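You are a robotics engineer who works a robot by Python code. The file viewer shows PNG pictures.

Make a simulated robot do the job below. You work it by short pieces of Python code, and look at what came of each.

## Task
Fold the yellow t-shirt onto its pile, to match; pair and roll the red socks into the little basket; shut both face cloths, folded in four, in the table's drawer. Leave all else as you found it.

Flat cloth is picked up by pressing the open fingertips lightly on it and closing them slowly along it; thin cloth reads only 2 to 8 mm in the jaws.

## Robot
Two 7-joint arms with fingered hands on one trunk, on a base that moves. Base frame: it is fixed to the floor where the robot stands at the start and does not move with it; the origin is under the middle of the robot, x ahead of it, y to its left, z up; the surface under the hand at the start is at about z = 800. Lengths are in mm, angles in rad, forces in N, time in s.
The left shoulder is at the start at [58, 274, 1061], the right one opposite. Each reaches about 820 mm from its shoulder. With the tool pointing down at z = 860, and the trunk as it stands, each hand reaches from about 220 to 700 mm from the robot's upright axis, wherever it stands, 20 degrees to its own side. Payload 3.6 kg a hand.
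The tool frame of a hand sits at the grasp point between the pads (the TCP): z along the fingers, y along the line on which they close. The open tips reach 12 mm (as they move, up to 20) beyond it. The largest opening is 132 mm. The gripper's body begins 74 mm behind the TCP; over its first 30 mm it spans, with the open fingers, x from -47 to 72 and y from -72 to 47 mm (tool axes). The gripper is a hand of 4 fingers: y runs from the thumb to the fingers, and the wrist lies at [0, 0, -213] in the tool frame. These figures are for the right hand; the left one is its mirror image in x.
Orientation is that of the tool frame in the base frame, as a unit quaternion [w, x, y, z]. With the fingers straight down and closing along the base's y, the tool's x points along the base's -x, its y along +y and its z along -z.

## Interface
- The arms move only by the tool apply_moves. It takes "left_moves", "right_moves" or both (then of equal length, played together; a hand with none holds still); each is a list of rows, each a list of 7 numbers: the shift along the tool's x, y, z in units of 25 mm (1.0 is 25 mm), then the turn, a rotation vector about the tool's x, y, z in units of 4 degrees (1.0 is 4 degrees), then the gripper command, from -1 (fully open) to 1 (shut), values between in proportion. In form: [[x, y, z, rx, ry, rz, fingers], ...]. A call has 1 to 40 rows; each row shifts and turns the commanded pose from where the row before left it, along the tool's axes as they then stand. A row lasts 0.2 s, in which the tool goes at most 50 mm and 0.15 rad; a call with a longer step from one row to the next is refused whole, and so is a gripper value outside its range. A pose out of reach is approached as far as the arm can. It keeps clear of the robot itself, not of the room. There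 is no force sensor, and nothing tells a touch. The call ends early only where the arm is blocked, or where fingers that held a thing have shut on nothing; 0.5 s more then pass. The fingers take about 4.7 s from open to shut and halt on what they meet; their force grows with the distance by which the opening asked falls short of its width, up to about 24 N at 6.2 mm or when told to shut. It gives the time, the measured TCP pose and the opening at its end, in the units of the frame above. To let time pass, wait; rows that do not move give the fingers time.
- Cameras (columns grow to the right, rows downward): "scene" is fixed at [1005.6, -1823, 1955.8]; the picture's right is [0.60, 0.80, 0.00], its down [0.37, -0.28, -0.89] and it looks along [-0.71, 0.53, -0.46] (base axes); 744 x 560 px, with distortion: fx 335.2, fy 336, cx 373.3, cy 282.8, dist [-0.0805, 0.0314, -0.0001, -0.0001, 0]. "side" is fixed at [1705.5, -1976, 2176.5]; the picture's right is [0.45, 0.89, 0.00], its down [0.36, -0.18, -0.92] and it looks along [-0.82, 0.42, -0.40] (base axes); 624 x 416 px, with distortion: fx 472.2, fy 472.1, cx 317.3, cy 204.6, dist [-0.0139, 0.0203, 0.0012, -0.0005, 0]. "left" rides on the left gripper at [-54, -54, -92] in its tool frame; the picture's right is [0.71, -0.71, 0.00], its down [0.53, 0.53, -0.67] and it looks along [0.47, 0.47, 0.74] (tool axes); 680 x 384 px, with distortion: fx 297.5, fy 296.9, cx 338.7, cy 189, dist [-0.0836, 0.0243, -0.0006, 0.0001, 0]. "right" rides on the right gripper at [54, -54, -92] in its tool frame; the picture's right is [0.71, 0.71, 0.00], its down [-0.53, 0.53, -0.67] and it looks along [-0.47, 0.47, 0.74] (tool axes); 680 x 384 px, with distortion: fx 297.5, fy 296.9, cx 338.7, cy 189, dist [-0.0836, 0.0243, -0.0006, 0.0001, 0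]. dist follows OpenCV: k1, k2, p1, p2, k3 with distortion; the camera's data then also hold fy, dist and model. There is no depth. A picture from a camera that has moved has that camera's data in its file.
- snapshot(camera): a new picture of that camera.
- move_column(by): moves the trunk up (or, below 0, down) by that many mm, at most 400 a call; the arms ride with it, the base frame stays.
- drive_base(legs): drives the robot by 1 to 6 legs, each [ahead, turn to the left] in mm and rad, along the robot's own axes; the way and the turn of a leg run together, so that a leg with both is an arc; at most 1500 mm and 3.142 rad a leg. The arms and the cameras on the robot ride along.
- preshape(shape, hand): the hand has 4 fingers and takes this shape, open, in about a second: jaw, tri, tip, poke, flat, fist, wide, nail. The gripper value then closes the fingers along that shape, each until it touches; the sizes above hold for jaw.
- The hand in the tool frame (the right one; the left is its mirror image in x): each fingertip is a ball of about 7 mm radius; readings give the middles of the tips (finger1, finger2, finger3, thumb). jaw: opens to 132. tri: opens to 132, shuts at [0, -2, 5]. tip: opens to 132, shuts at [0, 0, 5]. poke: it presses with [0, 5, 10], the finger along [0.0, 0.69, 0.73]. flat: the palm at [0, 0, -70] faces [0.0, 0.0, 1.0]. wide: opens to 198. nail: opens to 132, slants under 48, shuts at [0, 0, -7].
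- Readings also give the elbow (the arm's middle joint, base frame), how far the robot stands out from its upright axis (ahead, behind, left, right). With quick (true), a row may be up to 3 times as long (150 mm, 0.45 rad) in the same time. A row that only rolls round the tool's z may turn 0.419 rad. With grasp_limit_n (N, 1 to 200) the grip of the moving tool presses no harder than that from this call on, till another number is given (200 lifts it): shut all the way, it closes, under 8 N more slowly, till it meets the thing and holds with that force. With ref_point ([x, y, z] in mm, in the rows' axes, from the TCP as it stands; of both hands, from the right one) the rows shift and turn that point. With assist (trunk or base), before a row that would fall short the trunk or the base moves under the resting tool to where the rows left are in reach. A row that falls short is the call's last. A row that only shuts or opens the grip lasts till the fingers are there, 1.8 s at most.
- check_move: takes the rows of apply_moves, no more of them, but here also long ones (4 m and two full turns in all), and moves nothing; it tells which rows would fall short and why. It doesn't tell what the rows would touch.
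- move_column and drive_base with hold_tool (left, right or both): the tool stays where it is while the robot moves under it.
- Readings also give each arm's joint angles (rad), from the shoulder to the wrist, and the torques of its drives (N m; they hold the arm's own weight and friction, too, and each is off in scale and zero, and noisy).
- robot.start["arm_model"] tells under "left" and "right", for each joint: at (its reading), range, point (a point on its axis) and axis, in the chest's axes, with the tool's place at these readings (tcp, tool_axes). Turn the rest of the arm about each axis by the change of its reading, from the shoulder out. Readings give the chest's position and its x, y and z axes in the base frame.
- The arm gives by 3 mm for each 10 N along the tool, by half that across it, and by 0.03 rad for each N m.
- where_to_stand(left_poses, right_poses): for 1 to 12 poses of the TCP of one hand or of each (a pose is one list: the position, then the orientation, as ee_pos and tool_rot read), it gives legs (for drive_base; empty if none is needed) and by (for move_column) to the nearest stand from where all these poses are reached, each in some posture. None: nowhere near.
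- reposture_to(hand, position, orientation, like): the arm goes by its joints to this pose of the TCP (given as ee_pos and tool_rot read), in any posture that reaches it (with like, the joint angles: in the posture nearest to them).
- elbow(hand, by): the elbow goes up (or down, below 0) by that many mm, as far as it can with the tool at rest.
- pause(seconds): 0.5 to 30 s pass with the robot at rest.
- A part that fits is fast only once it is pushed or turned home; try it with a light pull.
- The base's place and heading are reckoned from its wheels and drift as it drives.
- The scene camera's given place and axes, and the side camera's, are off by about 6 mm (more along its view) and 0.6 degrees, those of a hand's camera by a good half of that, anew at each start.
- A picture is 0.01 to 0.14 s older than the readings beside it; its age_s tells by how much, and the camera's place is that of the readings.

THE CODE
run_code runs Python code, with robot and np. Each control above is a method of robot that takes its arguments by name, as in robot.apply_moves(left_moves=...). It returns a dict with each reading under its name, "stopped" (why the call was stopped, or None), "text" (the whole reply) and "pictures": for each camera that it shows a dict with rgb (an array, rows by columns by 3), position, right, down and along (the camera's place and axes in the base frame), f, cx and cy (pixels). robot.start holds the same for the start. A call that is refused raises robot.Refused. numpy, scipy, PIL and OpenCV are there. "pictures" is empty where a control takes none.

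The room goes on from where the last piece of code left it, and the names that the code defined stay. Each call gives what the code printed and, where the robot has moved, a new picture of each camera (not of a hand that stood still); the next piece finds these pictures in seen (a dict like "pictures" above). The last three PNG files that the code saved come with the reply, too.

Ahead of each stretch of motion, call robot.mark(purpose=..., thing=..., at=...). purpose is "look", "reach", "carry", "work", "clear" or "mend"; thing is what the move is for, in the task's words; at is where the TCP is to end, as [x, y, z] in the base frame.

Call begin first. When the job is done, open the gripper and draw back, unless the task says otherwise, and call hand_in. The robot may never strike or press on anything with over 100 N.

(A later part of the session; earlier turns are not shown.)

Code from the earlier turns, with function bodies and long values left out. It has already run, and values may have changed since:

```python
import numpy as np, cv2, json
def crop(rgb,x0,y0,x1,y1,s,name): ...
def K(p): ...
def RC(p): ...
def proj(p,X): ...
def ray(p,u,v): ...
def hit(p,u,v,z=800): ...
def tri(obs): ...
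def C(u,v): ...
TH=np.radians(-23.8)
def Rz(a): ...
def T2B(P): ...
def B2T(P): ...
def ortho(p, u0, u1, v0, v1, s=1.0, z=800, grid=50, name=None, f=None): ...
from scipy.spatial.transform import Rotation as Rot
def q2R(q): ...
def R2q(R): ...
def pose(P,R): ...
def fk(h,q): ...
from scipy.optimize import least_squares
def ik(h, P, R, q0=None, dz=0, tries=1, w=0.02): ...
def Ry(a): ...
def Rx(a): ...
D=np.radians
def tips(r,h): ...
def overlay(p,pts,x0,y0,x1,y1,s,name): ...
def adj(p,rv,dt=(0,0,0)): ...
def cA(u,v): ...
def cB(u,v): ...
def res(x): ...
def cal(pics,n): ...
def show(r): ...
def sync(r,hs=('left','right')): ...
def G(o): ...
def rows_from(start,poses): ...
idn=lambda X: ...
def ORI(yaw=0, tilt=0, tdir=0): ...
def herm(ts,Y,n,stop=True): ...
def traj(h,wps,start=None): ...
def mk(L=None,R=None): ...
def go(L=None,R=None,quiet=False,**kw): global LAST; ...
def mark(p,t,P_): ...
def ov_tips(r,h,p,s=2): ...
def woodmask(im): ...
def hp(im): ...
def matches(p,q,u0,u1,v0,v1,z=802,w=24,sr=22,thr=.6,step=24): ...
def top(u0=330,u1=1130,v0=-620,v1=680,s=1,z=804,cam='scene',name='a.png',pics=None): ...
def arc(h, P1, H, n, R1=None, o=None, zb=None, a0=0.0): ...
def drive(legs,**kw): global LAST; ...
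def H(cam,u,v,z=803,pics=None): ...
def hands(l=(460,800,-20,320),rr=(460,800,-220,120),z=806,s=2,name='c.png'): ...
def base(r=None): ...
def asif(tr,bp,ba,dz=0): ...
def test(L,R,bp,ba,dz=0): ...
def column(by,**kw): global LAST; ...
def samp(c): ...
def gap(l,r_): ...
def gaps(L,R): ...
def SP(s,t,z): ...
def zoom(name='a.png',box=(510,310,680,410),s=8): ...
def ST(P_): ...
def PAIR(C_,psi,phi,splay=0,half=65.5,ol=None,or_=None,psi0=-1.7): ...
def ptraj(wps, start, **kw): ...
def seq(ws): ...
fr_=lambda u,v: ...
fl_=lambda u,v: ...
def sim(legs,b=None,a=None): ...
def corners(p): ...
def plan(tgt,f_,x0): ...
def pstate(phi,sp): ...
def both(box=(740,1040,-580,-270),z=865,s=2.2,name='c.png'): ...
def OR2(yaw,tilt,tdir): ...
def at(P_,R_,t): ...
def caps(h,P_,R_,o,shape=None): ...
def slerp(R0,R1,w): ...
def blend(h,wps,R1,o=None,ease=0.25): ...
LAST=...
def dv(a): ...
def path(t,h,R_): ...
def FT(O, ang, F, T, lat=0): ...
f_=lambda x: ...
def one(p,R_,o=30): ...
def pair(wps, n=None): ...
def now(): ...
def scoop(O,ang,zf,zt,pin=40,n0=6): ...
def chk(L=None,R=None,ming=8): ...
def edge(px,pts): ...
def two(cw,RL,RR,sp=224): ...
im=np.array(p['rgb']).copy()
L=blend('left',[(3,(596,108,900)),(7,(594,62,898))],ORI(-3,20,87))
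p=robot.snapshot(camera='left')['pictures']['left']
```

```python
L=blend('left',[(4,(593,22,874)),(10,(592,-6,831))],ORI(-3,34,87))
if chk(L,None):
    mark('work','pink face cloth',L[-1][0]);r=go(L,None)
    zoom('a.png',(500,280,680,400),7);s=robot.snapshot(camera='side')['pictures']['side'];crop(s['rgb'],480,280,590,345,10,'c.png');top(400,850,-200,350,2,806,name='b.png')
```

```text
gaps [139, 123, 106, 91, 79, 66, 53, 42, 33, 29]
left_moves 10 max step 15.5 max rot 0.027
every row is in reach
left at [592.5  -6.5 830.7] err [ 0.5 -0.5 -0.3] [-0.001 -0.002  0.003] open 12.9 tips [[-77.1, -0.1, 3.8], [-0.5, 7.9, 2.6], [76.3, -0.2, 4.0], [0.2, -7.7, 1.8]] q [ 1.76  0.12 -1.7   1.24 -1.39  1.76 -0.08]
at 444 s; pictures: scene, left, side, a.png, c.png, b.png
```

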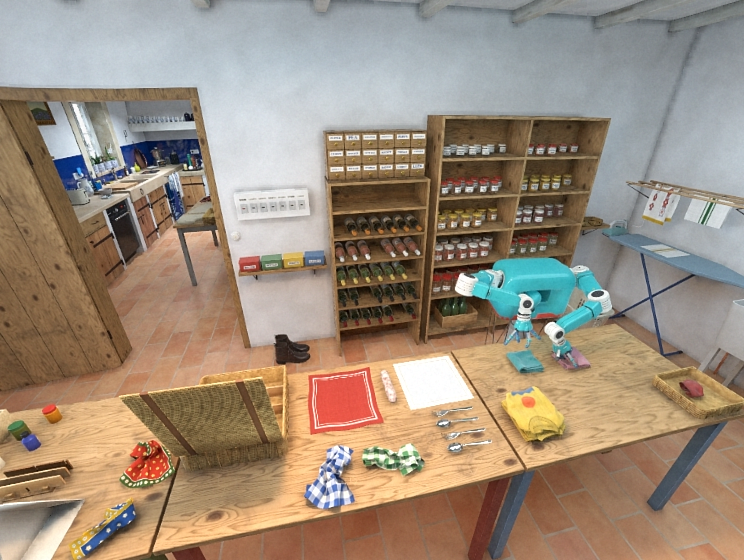

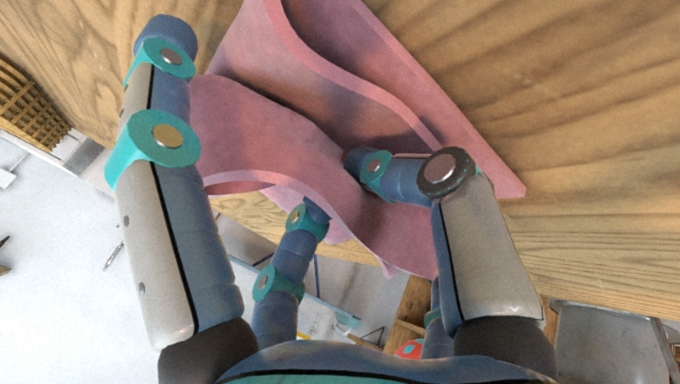

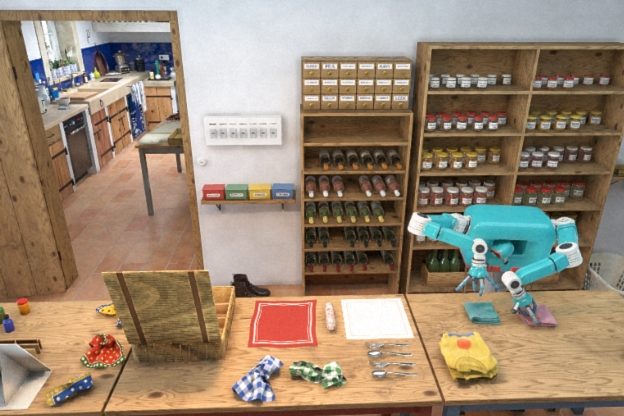

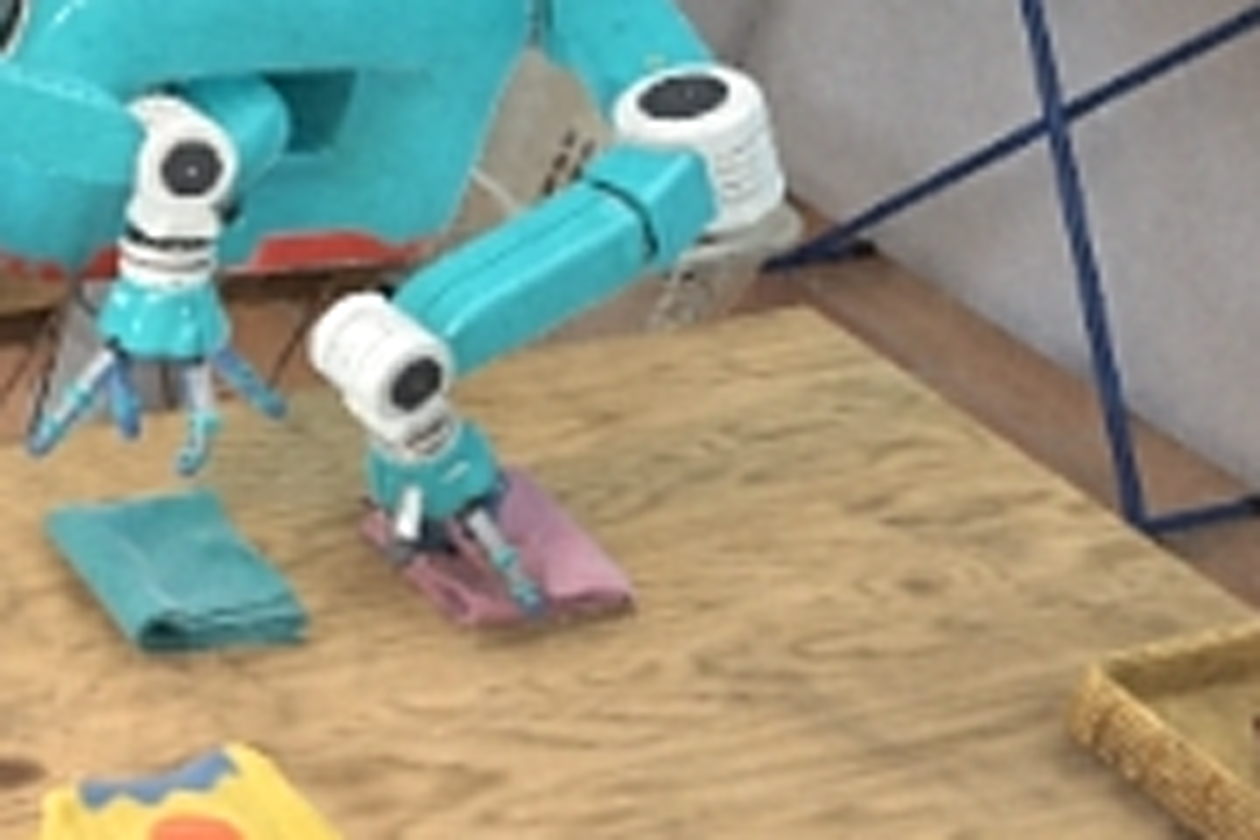

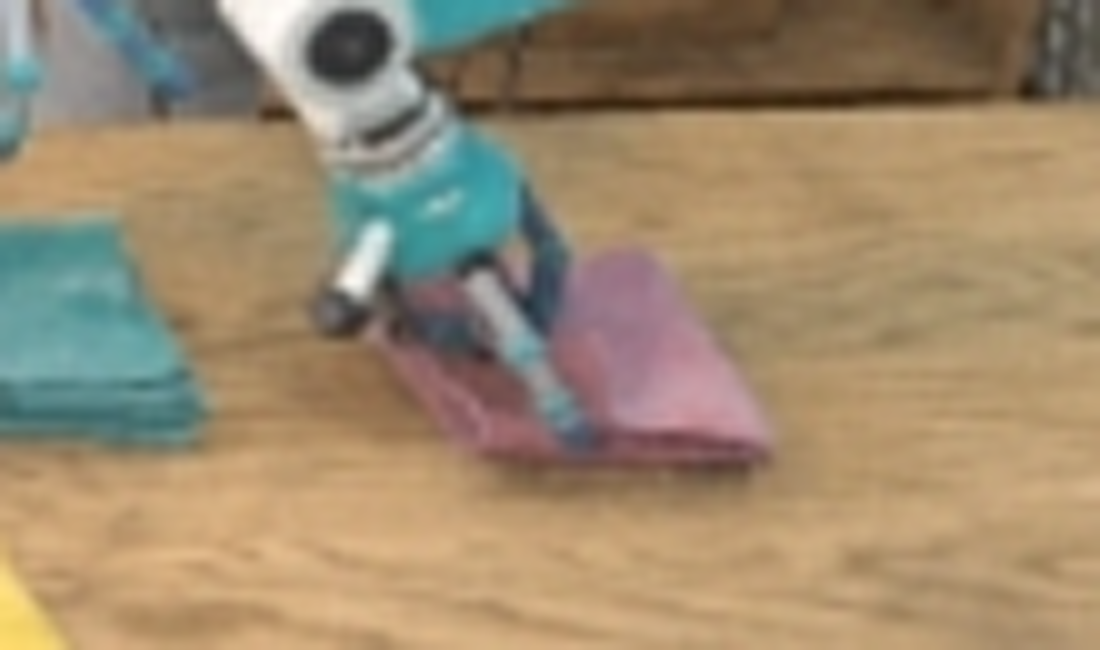

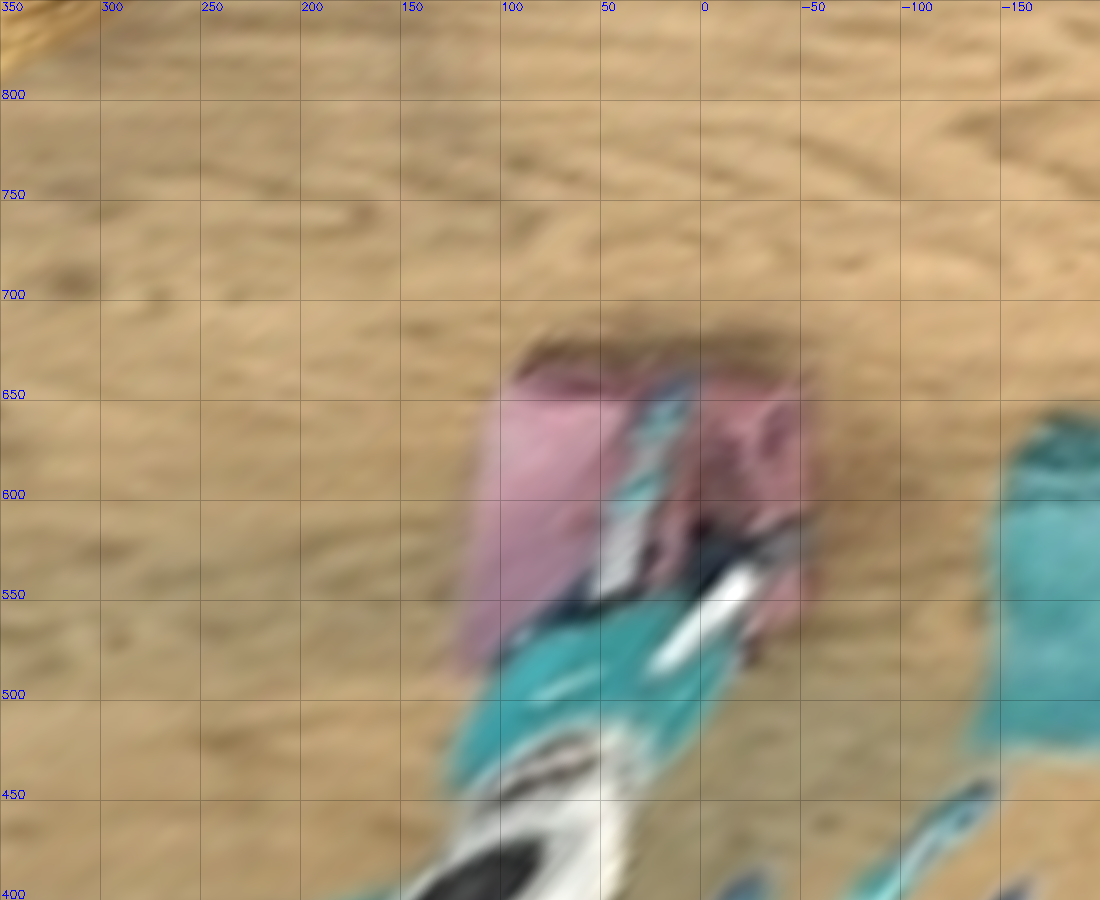

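```python
p=robot.snapshot(camera='left')['pictures']['left'];crop(p['rgb'],120,0,560,320,3,'a.png')
print(B2T(p['position']))
sc=cal({'scene':robot.snapshot(camera='scene')['pictures']['scene']},'scene');crop(sc['rgb'],545,335,600,378,20,'b.png')
for uv in [(204,187),(265,185),(190,78),(340,205),(385,265),(437,280)]:
    print(uv,[B2T(hit(p,*uv,z)).round().tolist() for z in (825,840,855)])
```

```text
[ 641.33305576 -104.80578032  877.4       ]
(204, 187) [[615.0, 215.0, 825.0], [622.0, 124.0, 840.0], [630.0, 32.0, 855.0]]
(265, 185) [[594.0, 85.0, 825.0], [607.0, 31.0, 840.0], [621.0, -24.0, 855.0]]
(190, 78) [[658.0, 14.0, 825.0], [653.0, -20.0, 840.0], [648.0, -54.0, 855.0]]
(340, 205) [[563.0, 36.0, 825.0], [585.0, -4.0, 840.0], [608.0, -45.0, 855.0]]
(385, 265) [[460.0, 99.0, 825.0], [512.0, 40.0, 840.0], [564.0, -18.0, 855.0]]
(437, 280) [[443.0, 53.0, 825.0], [500.0, 8.0, 840.0], [557.0, -37.0, 855.0]]
at 444 s; pictures: a.png, b.png
```

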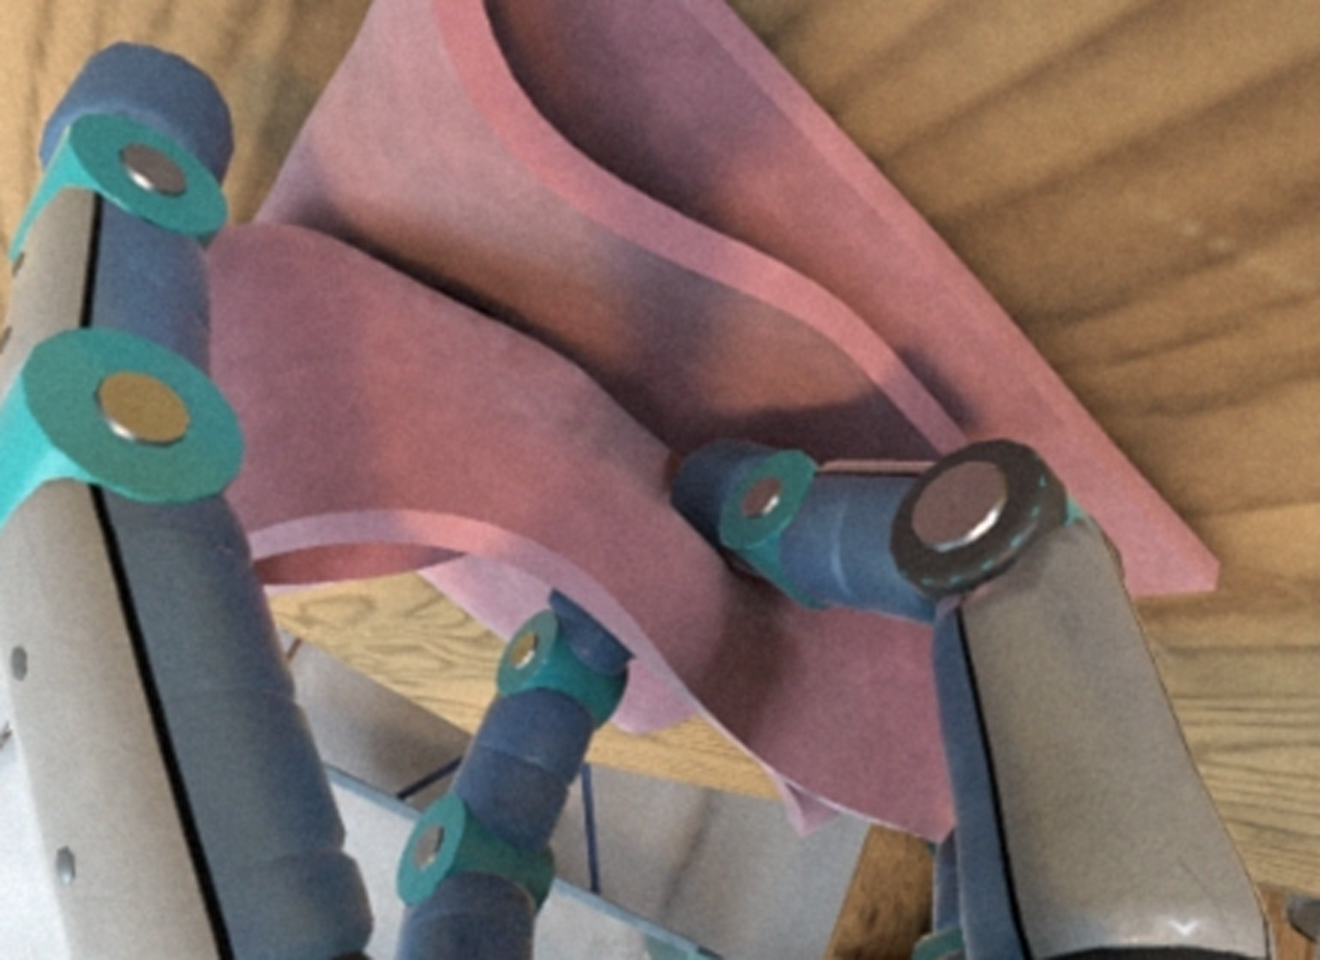

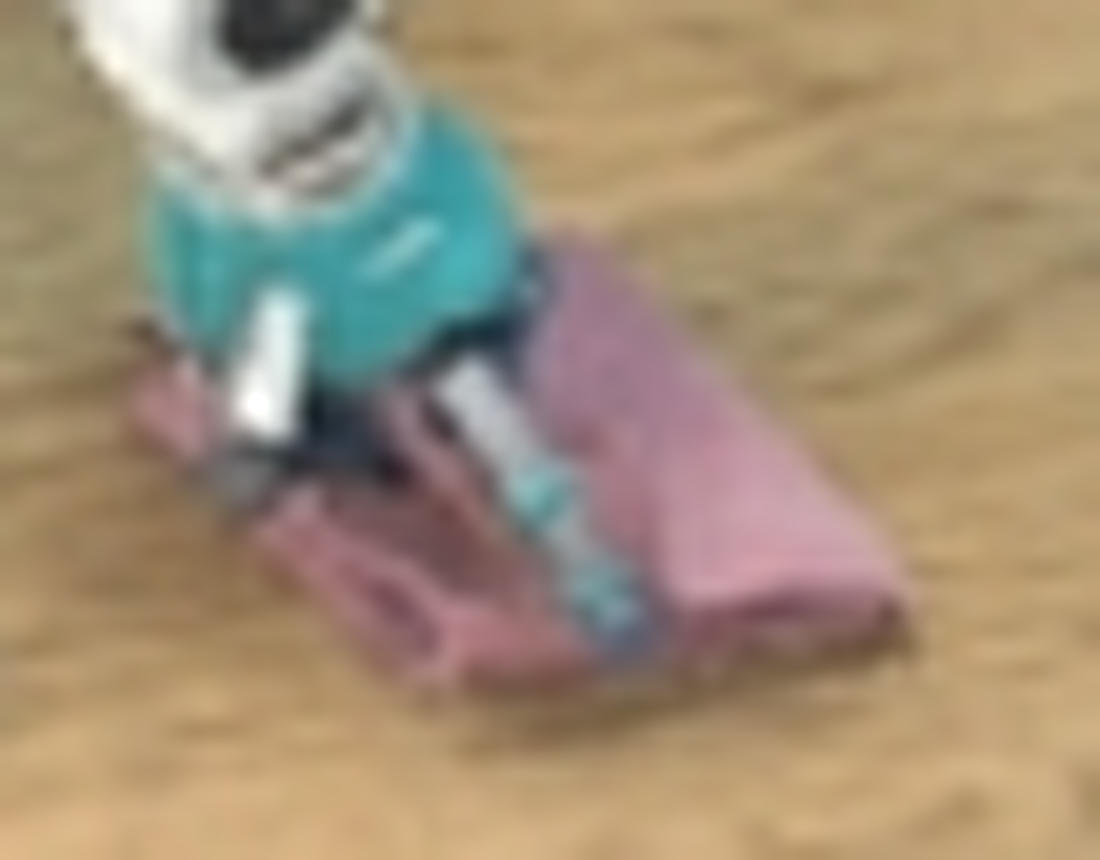

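```python
b0,a0=base()
for back in (170,200,240):
    bp=b0[:2]-back*dv(np.degrees(a0))[:2];print('base',bp.round())
    for tl in (45,60):
        Rr=ORI(270,tl,0)
        tr=[(np.array([420,-281,900.]),ORI(270,20,0),30),(np.array([330,-281,760.]),Rr,30)]+[(np.array([u,-281,720.]),Rr,30) for u in (352,300,250,200,160,117)]
        print(' pull',tl,test(None,tr,bp,np.degrees(a0)))
    print(' pink',test(None,[(np.array([530,25,820.]),ORI(270,15,0),30)],bp,np.degrees(a0)))
    print(' teal',test(None,[(np.array([560,-270,820.]),ORI(180,15,90),30)],bp,np.degrees(a0)))
    for v in (-370,-190):
        print(' put',v,test(None,[(np.array([400,v,900.]),ORI(270,10,0),30),(np.array([260,v,800.]),ORI(270,10,0),30),(np.array([200,v,700.]),ORI(270,10,0),30)],bp,np.degrees(a0)))
```

```text
base [ 5. 32.]
 pull 45 right hand would fall short: row 2, 3, 4, 5, 6, 7, 8 (row 2: joint 4, 5 at its end (1 is at the shoulder); short by 42.0 mm and 0.105 rad; another posture of the arm reaches the last pose; with assist the robot looks for a place f
 pull 60 right hand would fall short: row 2, 3, 4, 5, 6, 7, 8 (row 2: joint 4, 5 at its end (1 is at the shoulder); short by 78.0 mm and 0.332 rad; another posture of the arm reaches the last pose; with assist the robot looks for a place f
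 pink right hand would fall short: row 1 (row 1: the arm would meet the other arm; short by 251.0 mm and 0.0 rad; the last pose is in reach with the trunk moved by -200.0 mm; with assist the robot looks for a place from which the rows a
 teal every row is in reach
 put -370 every row is in reach
 put -190 right hand would fall short: row 2, 3 (row 2: joint 4 at its end (1 is at the shoulder); short by 18.0 mm and 0.0 rad; another posture of the arm reaches the last pose; with assist the robot looks for a place from which the rows a
base [-25.  36.]
 pull 45 right hand would fall short: row 2, 3, 4, 5, 6, 7, 8 (row 2: joint 5 at its end (1 is at the shoulder); short by 27.0 mm and 0.07 rad; another posture of the arm reaches the last pose; with assist the robot looks for a place from 
 pull 60 right hand would fall short: row 2, 3, 4, 5, 6, 7, 8 (row 2: joint 5 at its end (1 is at the shoulder); short by 64.0 mm and 0.262 rad; another posture of the arm reaches the last pose; with assist the robot looks for a place from
 pink right hand would fall short: row 1 (row 1: the arm would meet the other arm; short by 264.0 mm and 0.0 rad; the last pose is in reach with the trunk moved by -50.0 mm; with assist the robot looks for a place from which the rows ar
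 teal every row is in reach
 put -370 every row is in reach
 put -190 every row is in reach
base [-65.  42.]
 pull 45 right hand would fall short: row 2, 3, 4, 5, 6, 7, 8 (row 2: joint 5 at its end (1 is at the shoulder); short by 16.0 mm and 0.035 rad; another posture of the arm reaches the last pose; with assist the robot looks for a place from
 pull 60 right hand would fall short: row 2, 3, 4, 5, 6, 7, 8 (row 2: joint 5 at its end (1 is at the shoulder); short by 53.0 mm and 0.227 rad; another posture of the arm reaches the last pose; with assist the robot looks for a place from
 pink right hand would fall short: row 1 (row 1: the arm would meet the other arm; short by 282.0 mm and 0.0 rad; the last pose is in reach with the trunk moved by -50.0 mm; with assist the robot looks for a place from which the rows ar
 teal right hand would fall short: row 1 (row 1: the arm is stretched; short by 14.0 mm and 0.07 rad; the last pose is in reach with the trunk moved by -100.0 mm; with assist the robot looks for a place from which the rows are in reach)
 put -370 every row is in reach
 put -190 right hand would fall short: row 1 (row 1: the arm would meet the other arm; short by 10.0 mm and 0.0 rad; another posture of the arm reaches the last pose; with assist the robot looks for a place from which the rows are in reach)
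at 444 s; pictures: scene, side
```

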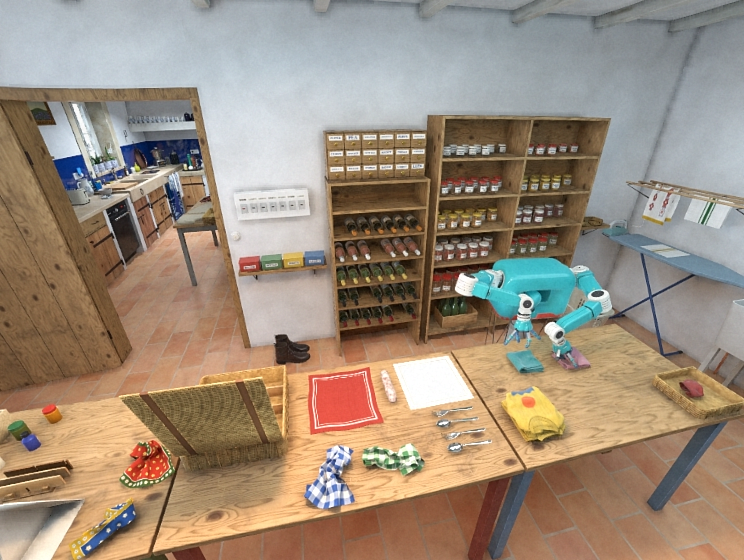

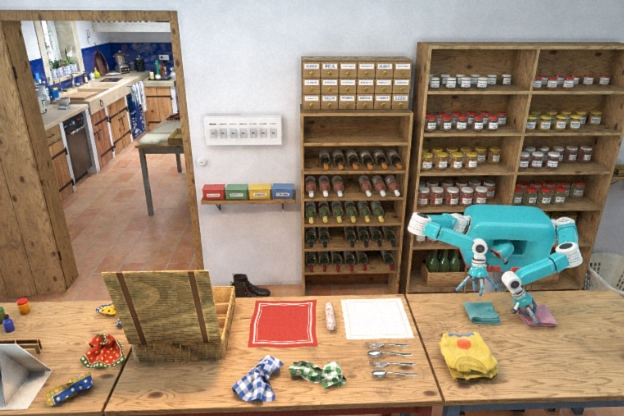

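```python
O=(592,-6);A=267
L=traj('left',[(4,*FT(O,A,(0,830),(24,825))),(9,*FT(O,A,(12,824),(54,825))),(12,(590,-36,862),ORI(-3,3,87),30),(22,(560,250,950),ORI(0,0,0),50)])
if chk(L,None):
    mark('clear','pink face cloth',L[-1][0]);r=go(L,None)
    zoom('a.png',(500,320,620,390),10);s=robot.snapshot(camera='side')['pictures']['side'];crop(s['rgb'],460,280,570,345,10,'c.png');top(400,850,-350,200,2,815,name='b.png')
```

```text
gaps [35, 49, 62, 71, 74, 76, 76, 77, 76, 75, 74, 75, 79, 96, 124, 161, 202, 244, 282, 314, 335, 343]
left_moves 22 max step 43.7 max rot 0.13
every row is in reach
left at [559.7 250.  949.9] err [-0.3  0.  -0.1] [0.004 0.001 0.001] open 49.8 tips [[-94.1, -0.7, -6.5], [-0.7, 32.6, 5.3], [95.7, -1.1, -9.4], [0.1, -31.1, 5.0]] q [ 1.64  1.48 -1.39  2.29 -1.31  1.45 -0.3 ]
at 449 s; pictures: scene, left, side, a.png, c.png, b.png
```

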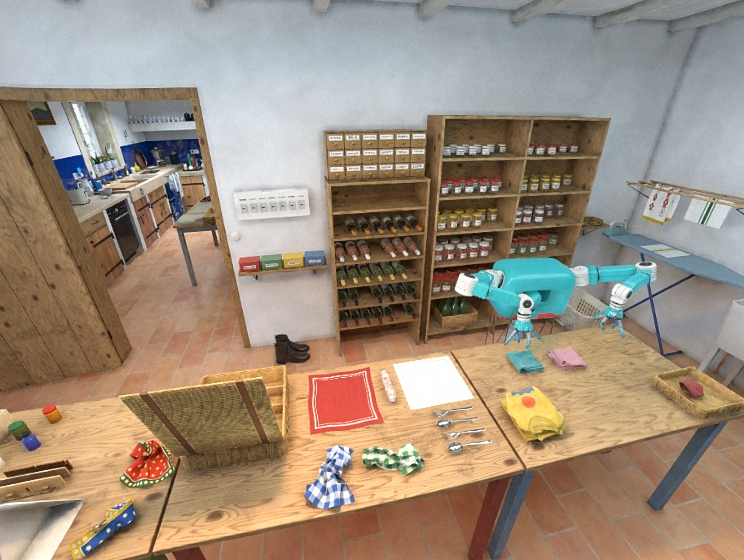

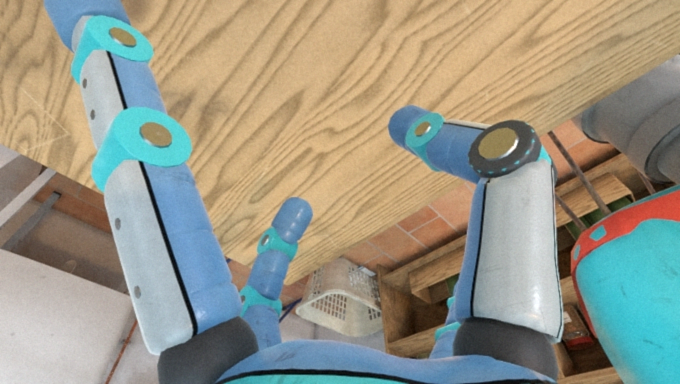

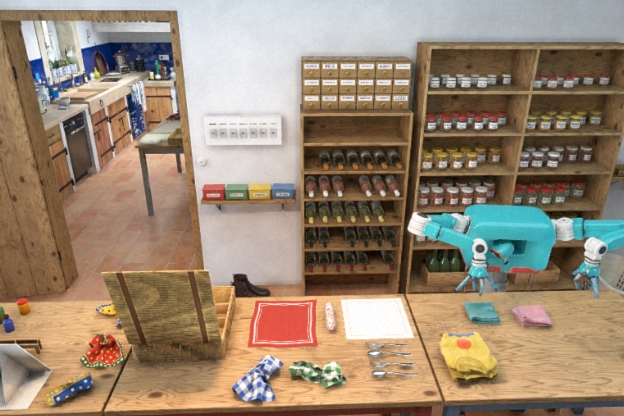

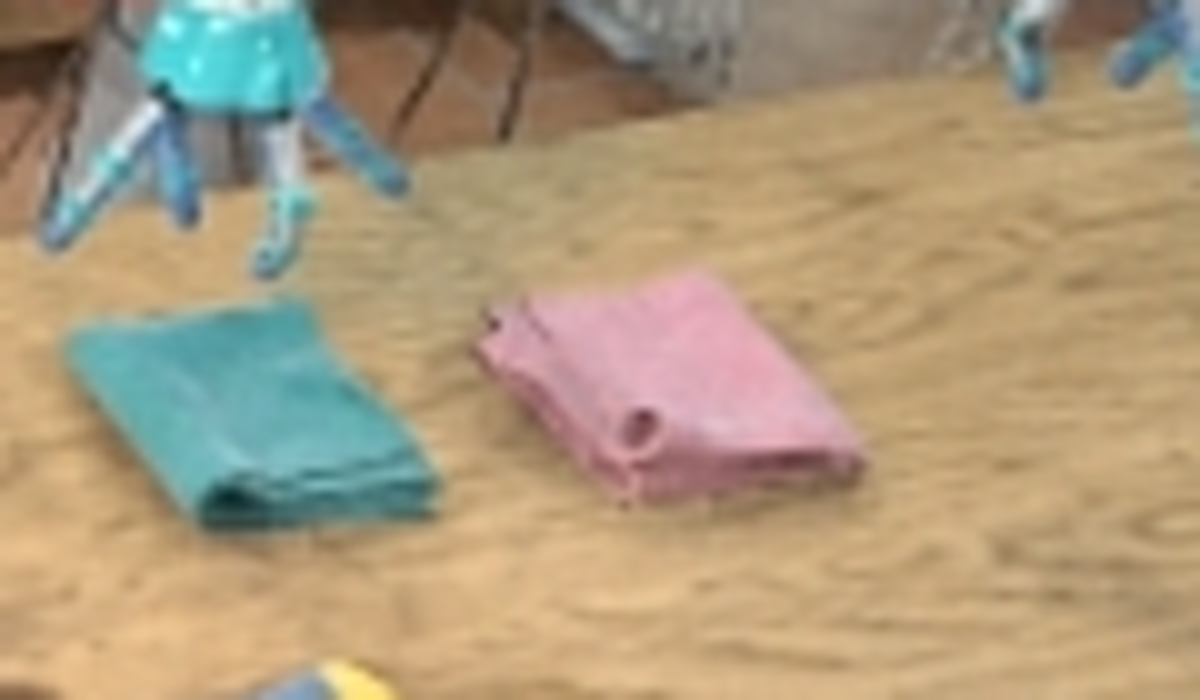

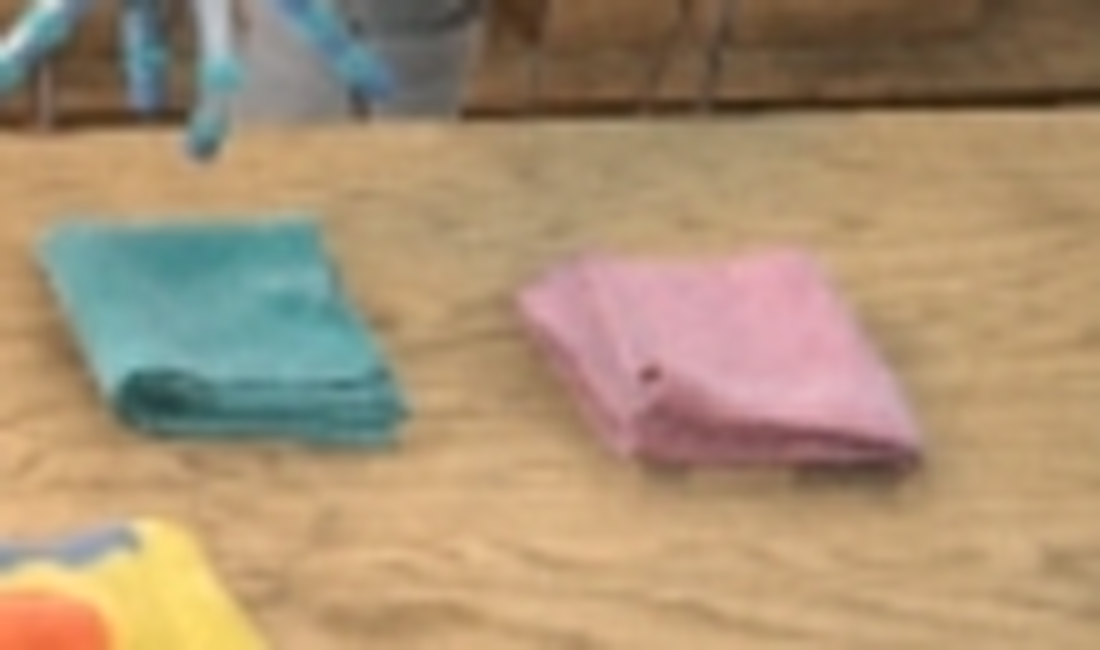

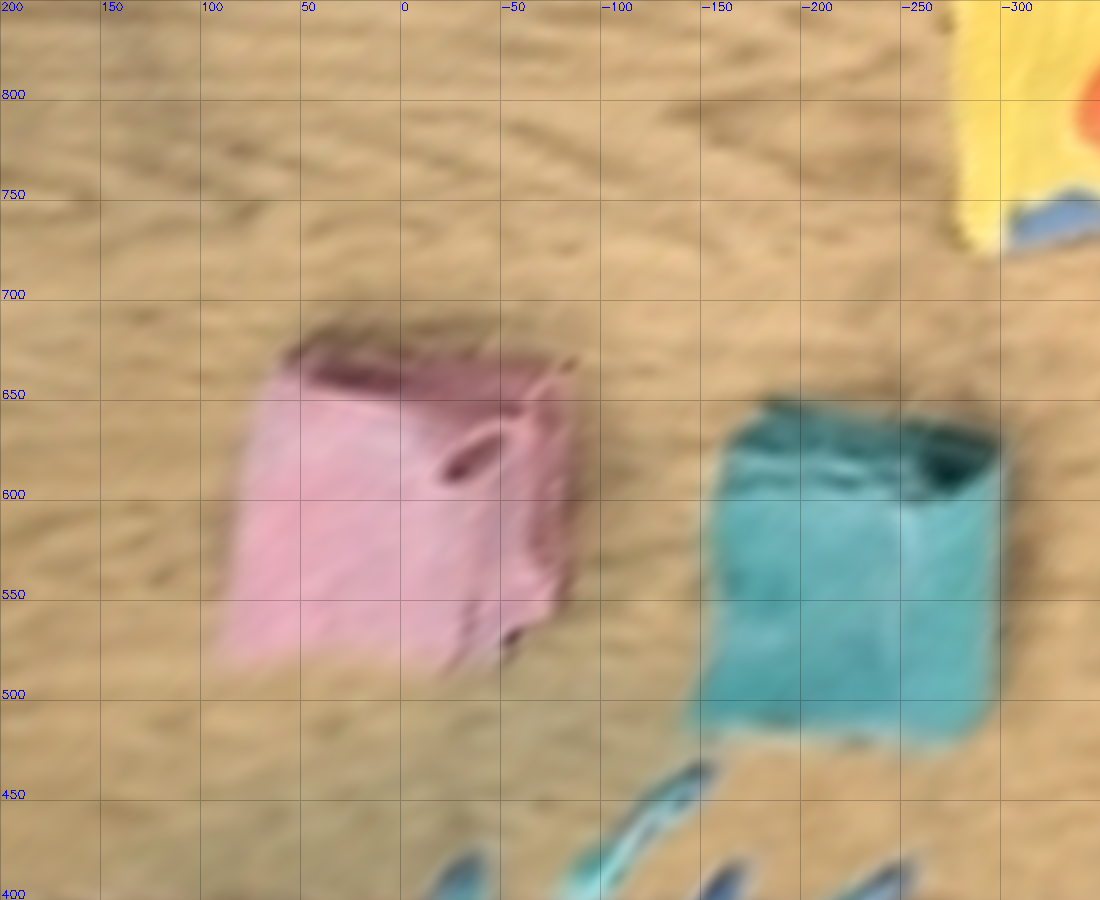

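```python
am=robot.start['arm_model']['right'];print(am)
print(LAST['chest position'],LAST['chest axes'],LAST['right_joint angles'],B2T(LAST['right_elbow']))
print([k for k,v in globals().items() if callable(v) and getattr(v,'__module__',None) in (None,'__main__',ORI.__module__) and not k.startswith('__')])
```

```text
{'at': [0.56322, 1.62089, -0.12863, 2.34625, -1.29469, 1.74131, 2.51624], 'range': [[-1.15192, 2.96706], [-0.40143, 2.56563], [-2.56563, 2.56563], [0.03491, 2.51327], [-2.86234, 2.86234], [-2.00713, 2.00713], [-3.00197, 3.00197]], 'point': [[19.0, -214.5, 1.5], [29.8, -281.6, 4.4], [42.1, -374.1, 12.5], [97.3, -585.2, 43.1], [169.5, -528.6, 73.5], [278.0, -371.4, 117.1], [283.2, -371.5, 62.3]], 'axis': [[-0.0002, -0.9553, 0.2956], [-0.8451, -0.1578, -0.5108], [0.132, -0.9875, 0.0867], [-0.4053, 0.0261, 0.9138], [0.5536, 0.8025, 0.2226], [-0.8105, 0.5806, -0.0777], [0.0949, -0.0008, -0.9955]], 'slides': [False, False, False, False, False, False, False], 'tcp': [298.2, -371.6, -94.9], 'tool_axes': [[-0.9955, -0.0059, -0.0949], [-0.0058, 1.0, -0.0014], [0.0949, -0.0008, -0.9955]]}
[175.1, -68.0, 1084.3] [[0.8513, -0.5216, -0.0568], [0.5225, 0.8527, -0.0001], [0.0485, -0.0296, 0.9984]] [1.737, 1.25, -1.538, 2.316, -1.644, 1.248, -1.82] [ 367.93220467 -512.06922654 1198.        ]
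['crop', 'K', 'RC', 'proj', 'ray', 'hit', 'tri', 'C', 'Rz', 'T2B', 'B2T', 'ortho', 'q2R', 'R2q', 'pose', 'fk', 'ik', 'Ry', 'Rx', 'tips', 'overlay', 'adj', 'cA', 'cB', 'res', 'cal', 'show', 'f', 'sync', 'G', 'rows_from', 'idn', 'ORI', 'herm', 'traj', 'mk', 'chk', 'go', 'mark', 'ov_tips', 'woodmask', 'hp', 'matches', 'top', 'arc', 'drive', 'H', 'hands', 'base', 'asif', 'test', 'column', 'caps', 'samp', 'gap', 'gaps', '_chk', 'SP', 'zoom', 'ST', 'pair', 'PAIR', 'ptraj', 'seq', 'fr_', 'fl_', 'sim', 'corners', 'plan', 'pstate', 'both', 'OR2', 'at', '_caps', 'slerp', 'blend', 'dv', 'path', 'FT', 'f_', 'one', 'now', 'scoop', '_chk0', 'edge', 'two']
at 449 s; pictures: none, as the robot has not moved
```

```python
def chest(bp,ba,dz=0):
    b0,a0=base();Rm=Rz(D(ba)-a0);c=B2T(LAST['chest position']);A_=Rz(TH).T@np.array(LAST['chest axes']).T
    return np.array([bp[0],bp[1],dz])+Rm@(c-b0),Rm@A_
LO=np.array(am['range'])[:,0];HI=np.array(am['range'])[:,1]
def ik2(P,R_,bp,ba,dz=0,q0=None,w=0.05):
    c,A_=chest(bp,ba,dz);Pc=A_.T@(np.array(P,float)-c);Rc=A_.T@R_
    q=np.clip(q0,LO+.02,HI-.02)
    def f(x):
        p,Rr,_,_=fk('right',x);return np.r_[p-Pc,200*Rot.from_matrix(Rr@Rc.T).as_rotvec(),w*(x-q)]
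    s=least_squares(f,q,bounds=(LO,HI),max_nfev=80);pts=fk('right',s.x)[2]
    return np.linalg.norm(s.fun[:6]),s.x,c+pts@A_.T
def fam(P,R_,bp,ba,dz=0,n=40):
    out=[]
    rs=np.random.RandomState(0)
    for i in range(n):
        e,q,pts=ik2(P,R_,bp,ba,dz,rs.uniform(LO,HI))
        if e<1:out.append((round(float(np.minimum(q-LO,HI-q).min()),2),q.round(2).tolist(),pts[3].round().tolist()))
    return sorted(out,reverse=True)
for u in (352,117):
    for tl in (40,):
        print(u,tl)
        for o in fam((u,-281,720),ORI(270,tl,0),(-25,36),-7.8,n=50)[:22]:print('  ',o)
```

```text
352 40
   (0.3, [-0.09, 0.14, -0.11, 2.22, 0.12, -1.36, 0.03], [-53.0, -285.0, 775.0])
   (0.29, [0.03, 0.63, -0.43, 2.23, 0.2, -1.27, 0.59], [-30.0, -424.0, 825.0])
   (0.29, [0.01, 0.56, -0.37, 2.22, 0.2, -1.28, 0.5], [-37.0, -405.0, 814.0])
   (0.29, [-0.01, 0.52, -0.34, 2.22, 0.19, -1.29, 0.45], [-41.0, -393.0, 807.0])
   (0.29, [-0.01, 0.51, -0.33, 2.22, 0.19, -1.29, 0.44], [-42.0, -390.0, 806.0])
   (0.29, [-0.04, 0.43, -0.28, 2.22, 0.18, -1.31, 0.35], [-47.0, -370.0, 797.0])
   (0.29, [-0.05, 0.38, -0.25, 2.22, 0.17, -1.32, 0.3], [-49.0, -356.0, 791.0])
   (0.29, [-0.06, 0.33, -0.22, 2.22, 0.16, -1.33, 0.24], [-51.0, -341.0, 786.0])
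   (0.29, [-0.07, 0.26, -0.18, 2.22, 0.15, -1.34, 0.17], [-53.0, -322.0, 781.0])
   (0.29, [-0.08, 0.24, -0.17, 2.22, 0.14, -1.34, 0.14], [-53.0, -316.0, 780.0])
   (0.27, [1.4, 1.07, -2.17, 2.25, 0.03, -1.04, 2.11], [197.0, -482.0, 1091.0])
   (0.27, [0.4, 1.05, -0.95, 2.25, 0.21, -1.15, 1.19], [46.0, -512.0, 930.0])
   (0.27, [0.3, 0.99, -0.82, 2.24, 0.22, -1.17, 1.07], [28.0, -501.0, 907.0])
   (0.26, [1.21, 1.14, -1.93, 2.25, 0.07, -1.05, 1.91], [166.0, -504.0, 1062.0])
   (0.26, [0.91, 1.18, -1.57, 2.26, 0.13, -1.07, 1.65], [123.0, -520.0, 1018.0])
   (0.26, [0.89, 1.18, -1.55, 2.26, 0.14, -1.08, 1.64], [120.0, -521.0, 1015.0])
   (0.0, [-0.06, -0.4, 0.23, 2.22, -0.01, -1.39, -0.56], [-17.0, -133.0, 793.0])
117 40
   (0.01, [2.95, 2.42, 1.87, 2.51, 2.43, 1.09, -1.52], [-94.0, -524.0, 1021.0])
   (0.01, [2.92, 2.43, 1.91, 2.51, 2.43, 1.08, -1.53], [-99.0, -523.0, 1021.0])
   (0.0, [2.86, 2.44, 1.97, 2.51, 2.43, 1.06, -1.56], [-107.0, -520.0, 1021.0])
   (0.0, [2.73, 2.47, 2.09, 2.51, 2.44, 1.01, -1.63], [-126.0, -513.0, 1019.0])
at 449 s; pictures: none, as the robot has not moved
```

```python
import time
qn=np.array(LAST['right_joint angles'])
def best(P,R_,bp,ba,dz,q0):
    # posture in the present wrist branch with the widest joint margins
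    c,A_=chest(bp,ba,dz);Pc=A_.T@(np.array(P,float)-c);Rc=A_.T@R_
    def f(x):
        p,Rr,_,_=fk('right',x);m=np.minimum(x-LO,HI-x);return np.r_[p-Pc,200*Rot.from_matrix(Rr@Rc.T).as_rotvec(),3*np.maximum(0,.5-m)[:6],0.1*(x-q0)[:6]]
    lo=LO.copy();hi=HI.copy();lo[5]=0.15;lo[6]=-9;hi[6]=9
    s=least_squares(f,np.clip(q0,lo+.01,hi-.01),bounds=(lo,hi),max_nfev=40);pts=c+fk('right',s.x)[2]@A_.T
    return np.linalg.norm(s.fun[:6]),s.x,pts
t0=time.time()
for bp,ba in [((-25,36),-8),((-25,190),-8),((0,190),10),((-60,100),20),((-60,-60),0),((-100,-150),0),((-150,36),-8)]:
  for dz in (0,120):
    for tl in (32,48):
        q=qn.copy();o=[]
        for u in (352,235,117):
            e,q,pts=best((u,-281,720),ORI(270,tl,0),bp,ba,dz,q);o.append((round(e),q[[3,4,5]].round(2).tolist()))
        print(bp,ba,dz,tl,o)
print(time.time()-t0, (chest(base()[0],np.degrees(base()[1]))[0]+fk('right',qn)[2]@chest(base()[0],np.degrees(base()[1]))[1].T).round())
```

```text
(-25, 36) -8 0 32 [(0, [2.22, -2.71, 1.17]), (7, [2.5, -2.86, 1.35]), (36, [2.51, -2.7, 0.98])]
(-25, 36) -8 0 48 [(16, [2.2, -2.86, 1.15]), (0, [2.45, -2.86, 1.03]), (4, [2.51, -2.47, 0.71])]
(-25, 36) -8 120 32 [(7, [1.86, -2.86, 0.99]), (15, [2.09, -2.86, 1.09]), (0, [2.23, -2.81, 0.87])]
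(-25, 36) -8 120 48 [(0, [1.83, -2.86, 0.81]), (0, [2.03, -2.71, 0.67]), (0, [2.09, -2.4, 0.4])]
(-25, 190) -8 0 32 [(0, [2.01, -2.39, 0.78]), (0, [2.26, -2.47, 0.83]), (0, [2.39, -2.34, 0.83])]
(-25, 190) -8 0 48 [(0, [2.02, -2.59, 0.73]), (0, [2.23, -2.39, 0.8]), (0, [2.31, -2.02, 1.09])]
(-25, 190) -8 120 32 [(0, [1.67, -2.54, 0.67]), (0, [1.92, -2.58, 0.73]), (0, [2.03, -2.37, 0.77])]
(-25, 190) -8 120 48 [(0, [1.64, -2.48, 0.64]), (0, [1.84, -2.27, 0.66]), (0, [1.9, -1.93, 0.8])]
(0, 190) 10 0 32 [(0, [2.2, -2.43, 0.83]), (0, [2.37, -2.28, 1.33]), (0, [2.36, -2.01, 1.4])]
(0, 190) 10 0 48 [(0, [2.19, -2.38, 0.77]), (0, [2.28, -2.01, 0.97]), (0, [2.21, -1.69, 1.26])]
(0, 190) 10 120 32 [(0, [1.87, -2.55, 0.71]), (0, [2.01, -2.35, 0.93]), (0, [1.99, -2.05, 0.94])]
(0, 190) 10 120 48 [(0, [1.81, -2.36, 0.44]), (0, [1.88, -1.89, 0.65]), (0, [1.81, -1.52, 0.82])]
(-60, 100) 20 0 32 [(0, [2.33, -2.65, 1.05]), (0, [2.51, -2.66, 0.97]), (4, [2.51, -2.17, 1.1])]
(-60, 100) 20 0 48 [(0, [2.33, -2.62, 0.99]), (0, [2.43, -2.39, 0.7]), (22, [2.33, -1.75, 0.94])]
(-60, 100) 20 120 32 [(0, [1.98, -2.76, 0.91]), (0, [2.13, -2.63, 0.86]), (0, [2.13, -2.37, 0.56])]
(-60, 100) 20 120 48 [(0, [1.92, -2.56, 0.64]), (0, [2.0, -2.37, 0.35]), (0, [1.94, -1.45, 0.41])]
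(-60, -60) 0 0 32 [(0, [2.22, -2.73, 1.2]), (6, [2.49, -2.86, 1.37]), (31, [2.51, -2.67, 1.92])]
(-60, -60) 0 0 48 [(15, [2.21, -2.86, 1.36]), (12, [2.44, -2.86, 1.83]), (29, [2.51, -2.36, 2.01])]
(-60, -60) 0 120 32 [(8, [1.85, -2.86, 0.98]), (17, [2.09, -2.86, 1.31]), (23, [2.21, -2.86, 1.71])]
(-60, -60) 0 120 48 [(26, [1.81, -2.86, 1.3]), (30, [2.01, -2.86, 1.68]), (37, [2.09, -2.86, 2.01])]
(-100, -150) 0 0 32 [(0, [1.99, -2.53, 1.14]), (0, [2.3, -2.63, 1.39]), (0, [2.47, -2.54, 1.63])]
(-100, -150) 0 0 48 [(0, [2.02, -2.81, 1.33]), (0, [2.27, -2.69, 1.62]), (0, [2.37, -2.43, 1.9])]
(-100, -150) 0 120 32 [(0, [1.65, -2.71, 1.0]), (0, [1.94, -2.82, 1.29]), (0, [2.09, -2.79, 1.57])]
(-100, -150) 0 120 48 [(0, [1.63, -2.86, 1.19]), (0, [1.87, -2.86, 1.54]), (0, [1.97, -2.82, 1.87])]
(-150, 36) -8 0 32 [(0, [1.78, -2.45, 0.85]), (0, [2.2, -2.7, 1.13]), (6, [2.49, -2.86, 1.35])]
(-150, 36) -8 0 48 [(8, [1.84, -2.86, 0.97]), (17, [2.18, -2.86, 1.14]), (0, [2.44, -2.86, 1.06])]
(-150, 36) -8 120 32 [(0, [1.44, -2.65, 0.71]), (6, [1.84, -2.86, 0.98]), (16, [2.08, -2.86, 1.08])]
(-150, 36) -8 120 48 [(14, [1.44, -2.86, 0.73]), (0, [1.81, -2.86, 0.82]), (0, [2.02, -2.72, 0.67])]
3.3166725635528564 [[ 178. -207. 1085.]
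 [ 191. -270. 1106.]
 [ 236. -347. 1134.]
 [ 368. -512. 1198.]
 [ 423. -435. 1181.]
 [ 484. -255. 1133.]
 [ 498. -255. 1079.]]
at 449 s; pictures: none, as the robot has not moved
```

```python
def short(t):
    return 'OK' if t.startswith('every') else t.replace('right hand would fall short: ','').replace(' (1 is at the shoulder)','')[:120]
for bp,ba in [((-50,140),0),((-30,160),0),((0,190),0),((-40,140),12),((-20,170),10),((30,220),0)]:
    print('base',bp,ba)
    for tl in (35,48):
        Rr=ORI(270,tl,0)
        tr=[(np.array([340,-200,900.]),ORI(270,20,0),30),(np.array([310,-281,770.]),Rr,30)]+[(np.array([u,-281,720.]),Rr,30) for u in (352,300,250,200,160,120,80)]
        print('  pull',tl,short(test(None,tr,bp,ba)))
    print('  pink',short(test(None,[(np.array([595,60,820.]),ORI(180,15,270),30)],bp,ba)),'| teal',short(test(None,[(np.array([560,-280,820.]),ORI(180,15,90),30)],bp,ba)))
    for v,td in ((-240,90),(-320,270)):
        print('  put',v,short(test(None,[(np.array([400,v,950.]),ORI(180,0,0),30),(np.array([260,v,850.]),ORI(180,0,0),30),(np.array([250,v,700.]),ORI(180,25,td),30)],bp,ba)))
```

```text
base (-50, 140) 0
  pull 35 row 9 (row 9: joint 1, 4, 7 at its end; short by 14.0 mm and 0.0 rad; another posture of the arm reaches the last pose; 
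  pull 48 row 9 (row 9: joint 1, 7 at its end; short by 34.0 mm and 0.0 rad; another posture of the arm reaches the last pose; wit
  pink row 1 (row 1: the arm is stretched; short by 33.0 mm and 0.175 rad; no clear posture reaches the last pose from here; it | teal OK
  put -240 OK
  put -320 OK
base (-30, 160) 0
  pull 35 row 9 (row 9: joint 1, 7 at its end; short by 38.0 mm and 0.0 rad; another posture of the arm reaches the last pose; wit
  pull 48 row 8, 9 (row 8: joint 1, 7 at its end; short by 16.0 mm and 0.0 rad; another posture of the arm reaches the last pose; 
  pink row 1 (row 1: the arm is stretched; short by 12.0 mm and 0.07 rad; the last pose is in reach with the trunk moved by -10 | teal OK
  put -240 OK
  put -320 OK
base (0, 190) 0
  pull 35 row 2, 3, 4, 5, 6, 7, 8, 9 (row 2: joint 3, 5 at its end; short by 19.0 mm and 0.035 rad; another posture of the arm rea
  pull 48 row 2, 3, 4, 5, 6, 7, 8, 9 (row 2: joint 4, 5 at its end; short by 77.0 mm and 0.244 rad; another posture of the arm rea
  pink OK | teal OK
  put -240 OK
  put -320 OK
base (-40, 140) 12
  pull 35 row 1, 2, 3, 4, 5, 6, 7, 8, 9 (row 1: joint 4, 6 at its end; short by 101.0 mm and 0.157 rad; another posture of the arm
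  pull 48 row 1, 2, 3, 4, 5, 6, 7, 8, 9 (row 1: joint 4, 6 at its end; short by 101.0 mm and 0.157 rad; another posture of the arm
  pink OK | teal OK
  put -240 row 2 (row 2: joint 3, 4 at its end; short by 10.0 mm and 0.0 rad; another posture of the arm reaches the last pose; wit
  put -320 OK
base (-20, 170) 10
  pull 35 row 1, 2, 3, 4, 5, 6, 7, 8, 9 (row 1: joint 4, 6 at its end; short by 121.0 mm and 0.157 rad; another posture of the arm
  pull 48 row 1, 2, 3, 4, 5, 6, 7, 8, 9 (row 1: joint 4, 6 at its end; short by 121.0 mm and 0.157 rad; another posture of the arm
  pink OK | teal OK
  put -240 OK
  put -320 OK
base (30, 220) 0
  pull 35 row 7, 8, 9 (row 7: joint 1, 7 at its end; short by 36.0 mm and 0.0 rad; another posture of the arm reaches the last pos
  pull 48 row 6, 7, 8, 9 (row 6: joint 1, 7 at its end; short by 6.0 mm and 0.0 rad; another posture of the arm reaches the last p
  pink OK | teal OK
  put -240 OK
  put -320 OK
at 449 s; pictures: scene, side
```

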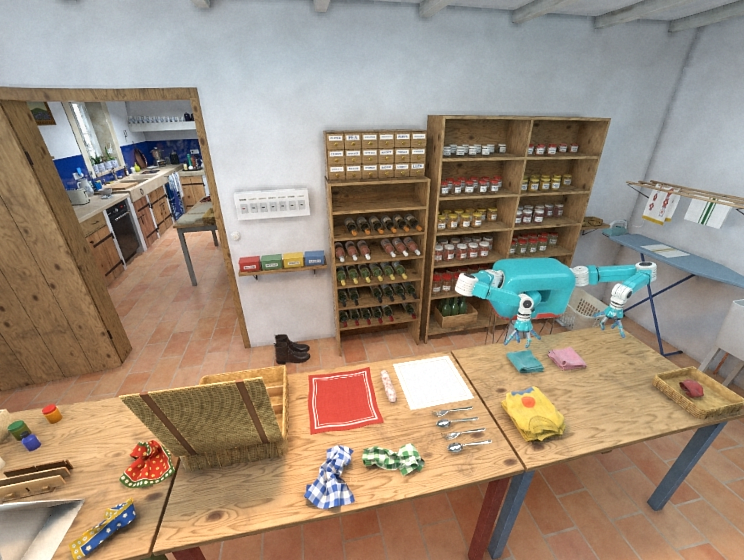

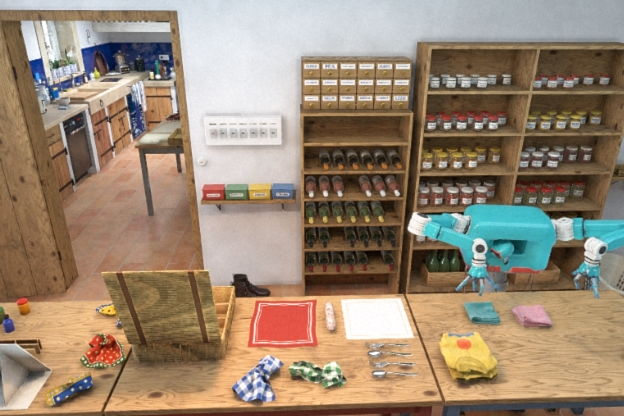

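```python
for bp,ba in [((-30,160),0),((-10,180),0),((0,200),-5),((-20,190),0),((-20,190),5)]:
    print('base',bp,ba)
    for yw in (270,90):
      for tl in (45,):
        Rr=ORI(yw,tl,0)
        tr=[(np.array([365,-130,910.]),ORI((270+yw)/2+20*(yw==90),20,0),30),(np.array([340,-220,860.]),ORI(yw+35*(yw==90),32,0),30),(np.array([315,-281,765.]),Rr,30)]+[(np.array([u,-281,720.]),Rr,30) for u in (352,300,250,200,160,120,100,80,50)]
        print('  pull',yw,tl,short(test(None,tr,bp,ba)))
    for tl,uu in ((15,595),(8,585),(12,570)):print('  pink',tl,uu,short(test(None,[(np.array([uu,55,820.]),ORI(180,tl,270),30)],bp,ba)))
```

```text
base (-30, 160) 0
  pull 270 45 row 9, 10, 11, 12 (row 9: joint 1, 7 at its end; short by 13.0 mm and 0.0 rad; another posture of the arm reaches the la
  pull 90 45 OK
  pink 15 595 row 1 (row 1: the arm is stretched; short by 11.0 mm and 0.07 rad; the last pose is in reach with the trunk moved by -10
  pink 8 585 OK
  pink 12 570 OK
base (-10, 180) 0
  pull 270 45 row 9, 10, 11, 12 (row 9: joint 1, 7 at its end; short by 36.0 mm and 0.0 rad; another posture of the arm reaches the la
  pull 90 45 OK
  pink 15 595 OK
  pink 8 585 OK
  pink 12 570 OK
base (0, 200) -5
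  pull 270 45 row 9, 10, 11, 12 (row 9: joint 1, 7 at its end; short by 15.0 mm and 0.0 rad; another posture of the arm reaches the la
  pull 90 45 OK
  pink 15 595 OK
  pink 8 585 OK
  pink 12 570 OK
base (-20, 190) 0
  pull 270 45 row 3, 4, 5, 6, 7, 8, 9, 10, 11, 12 (row 3: joint 3, 5 at its end; short by 63.0 mm and 0.122 rad; another posture of th
  pull 90 45 OK
  pink 15 595 OK
  pink 8 585 OK
  pink 12 570 OK
base (-20, 190) 5
  pull 270 45 row 8, 9, 10, 11, 12 (row 8: joint 1, 7 at its end; short by 24.0 mm and 0.0 rad; another posture of the arm reaches the
  pull 90 45 OK
  pink 15 595 OK
  pink 8 585 OK
  pink 12 570 OK
at 449 s; pictures: scene, side
```

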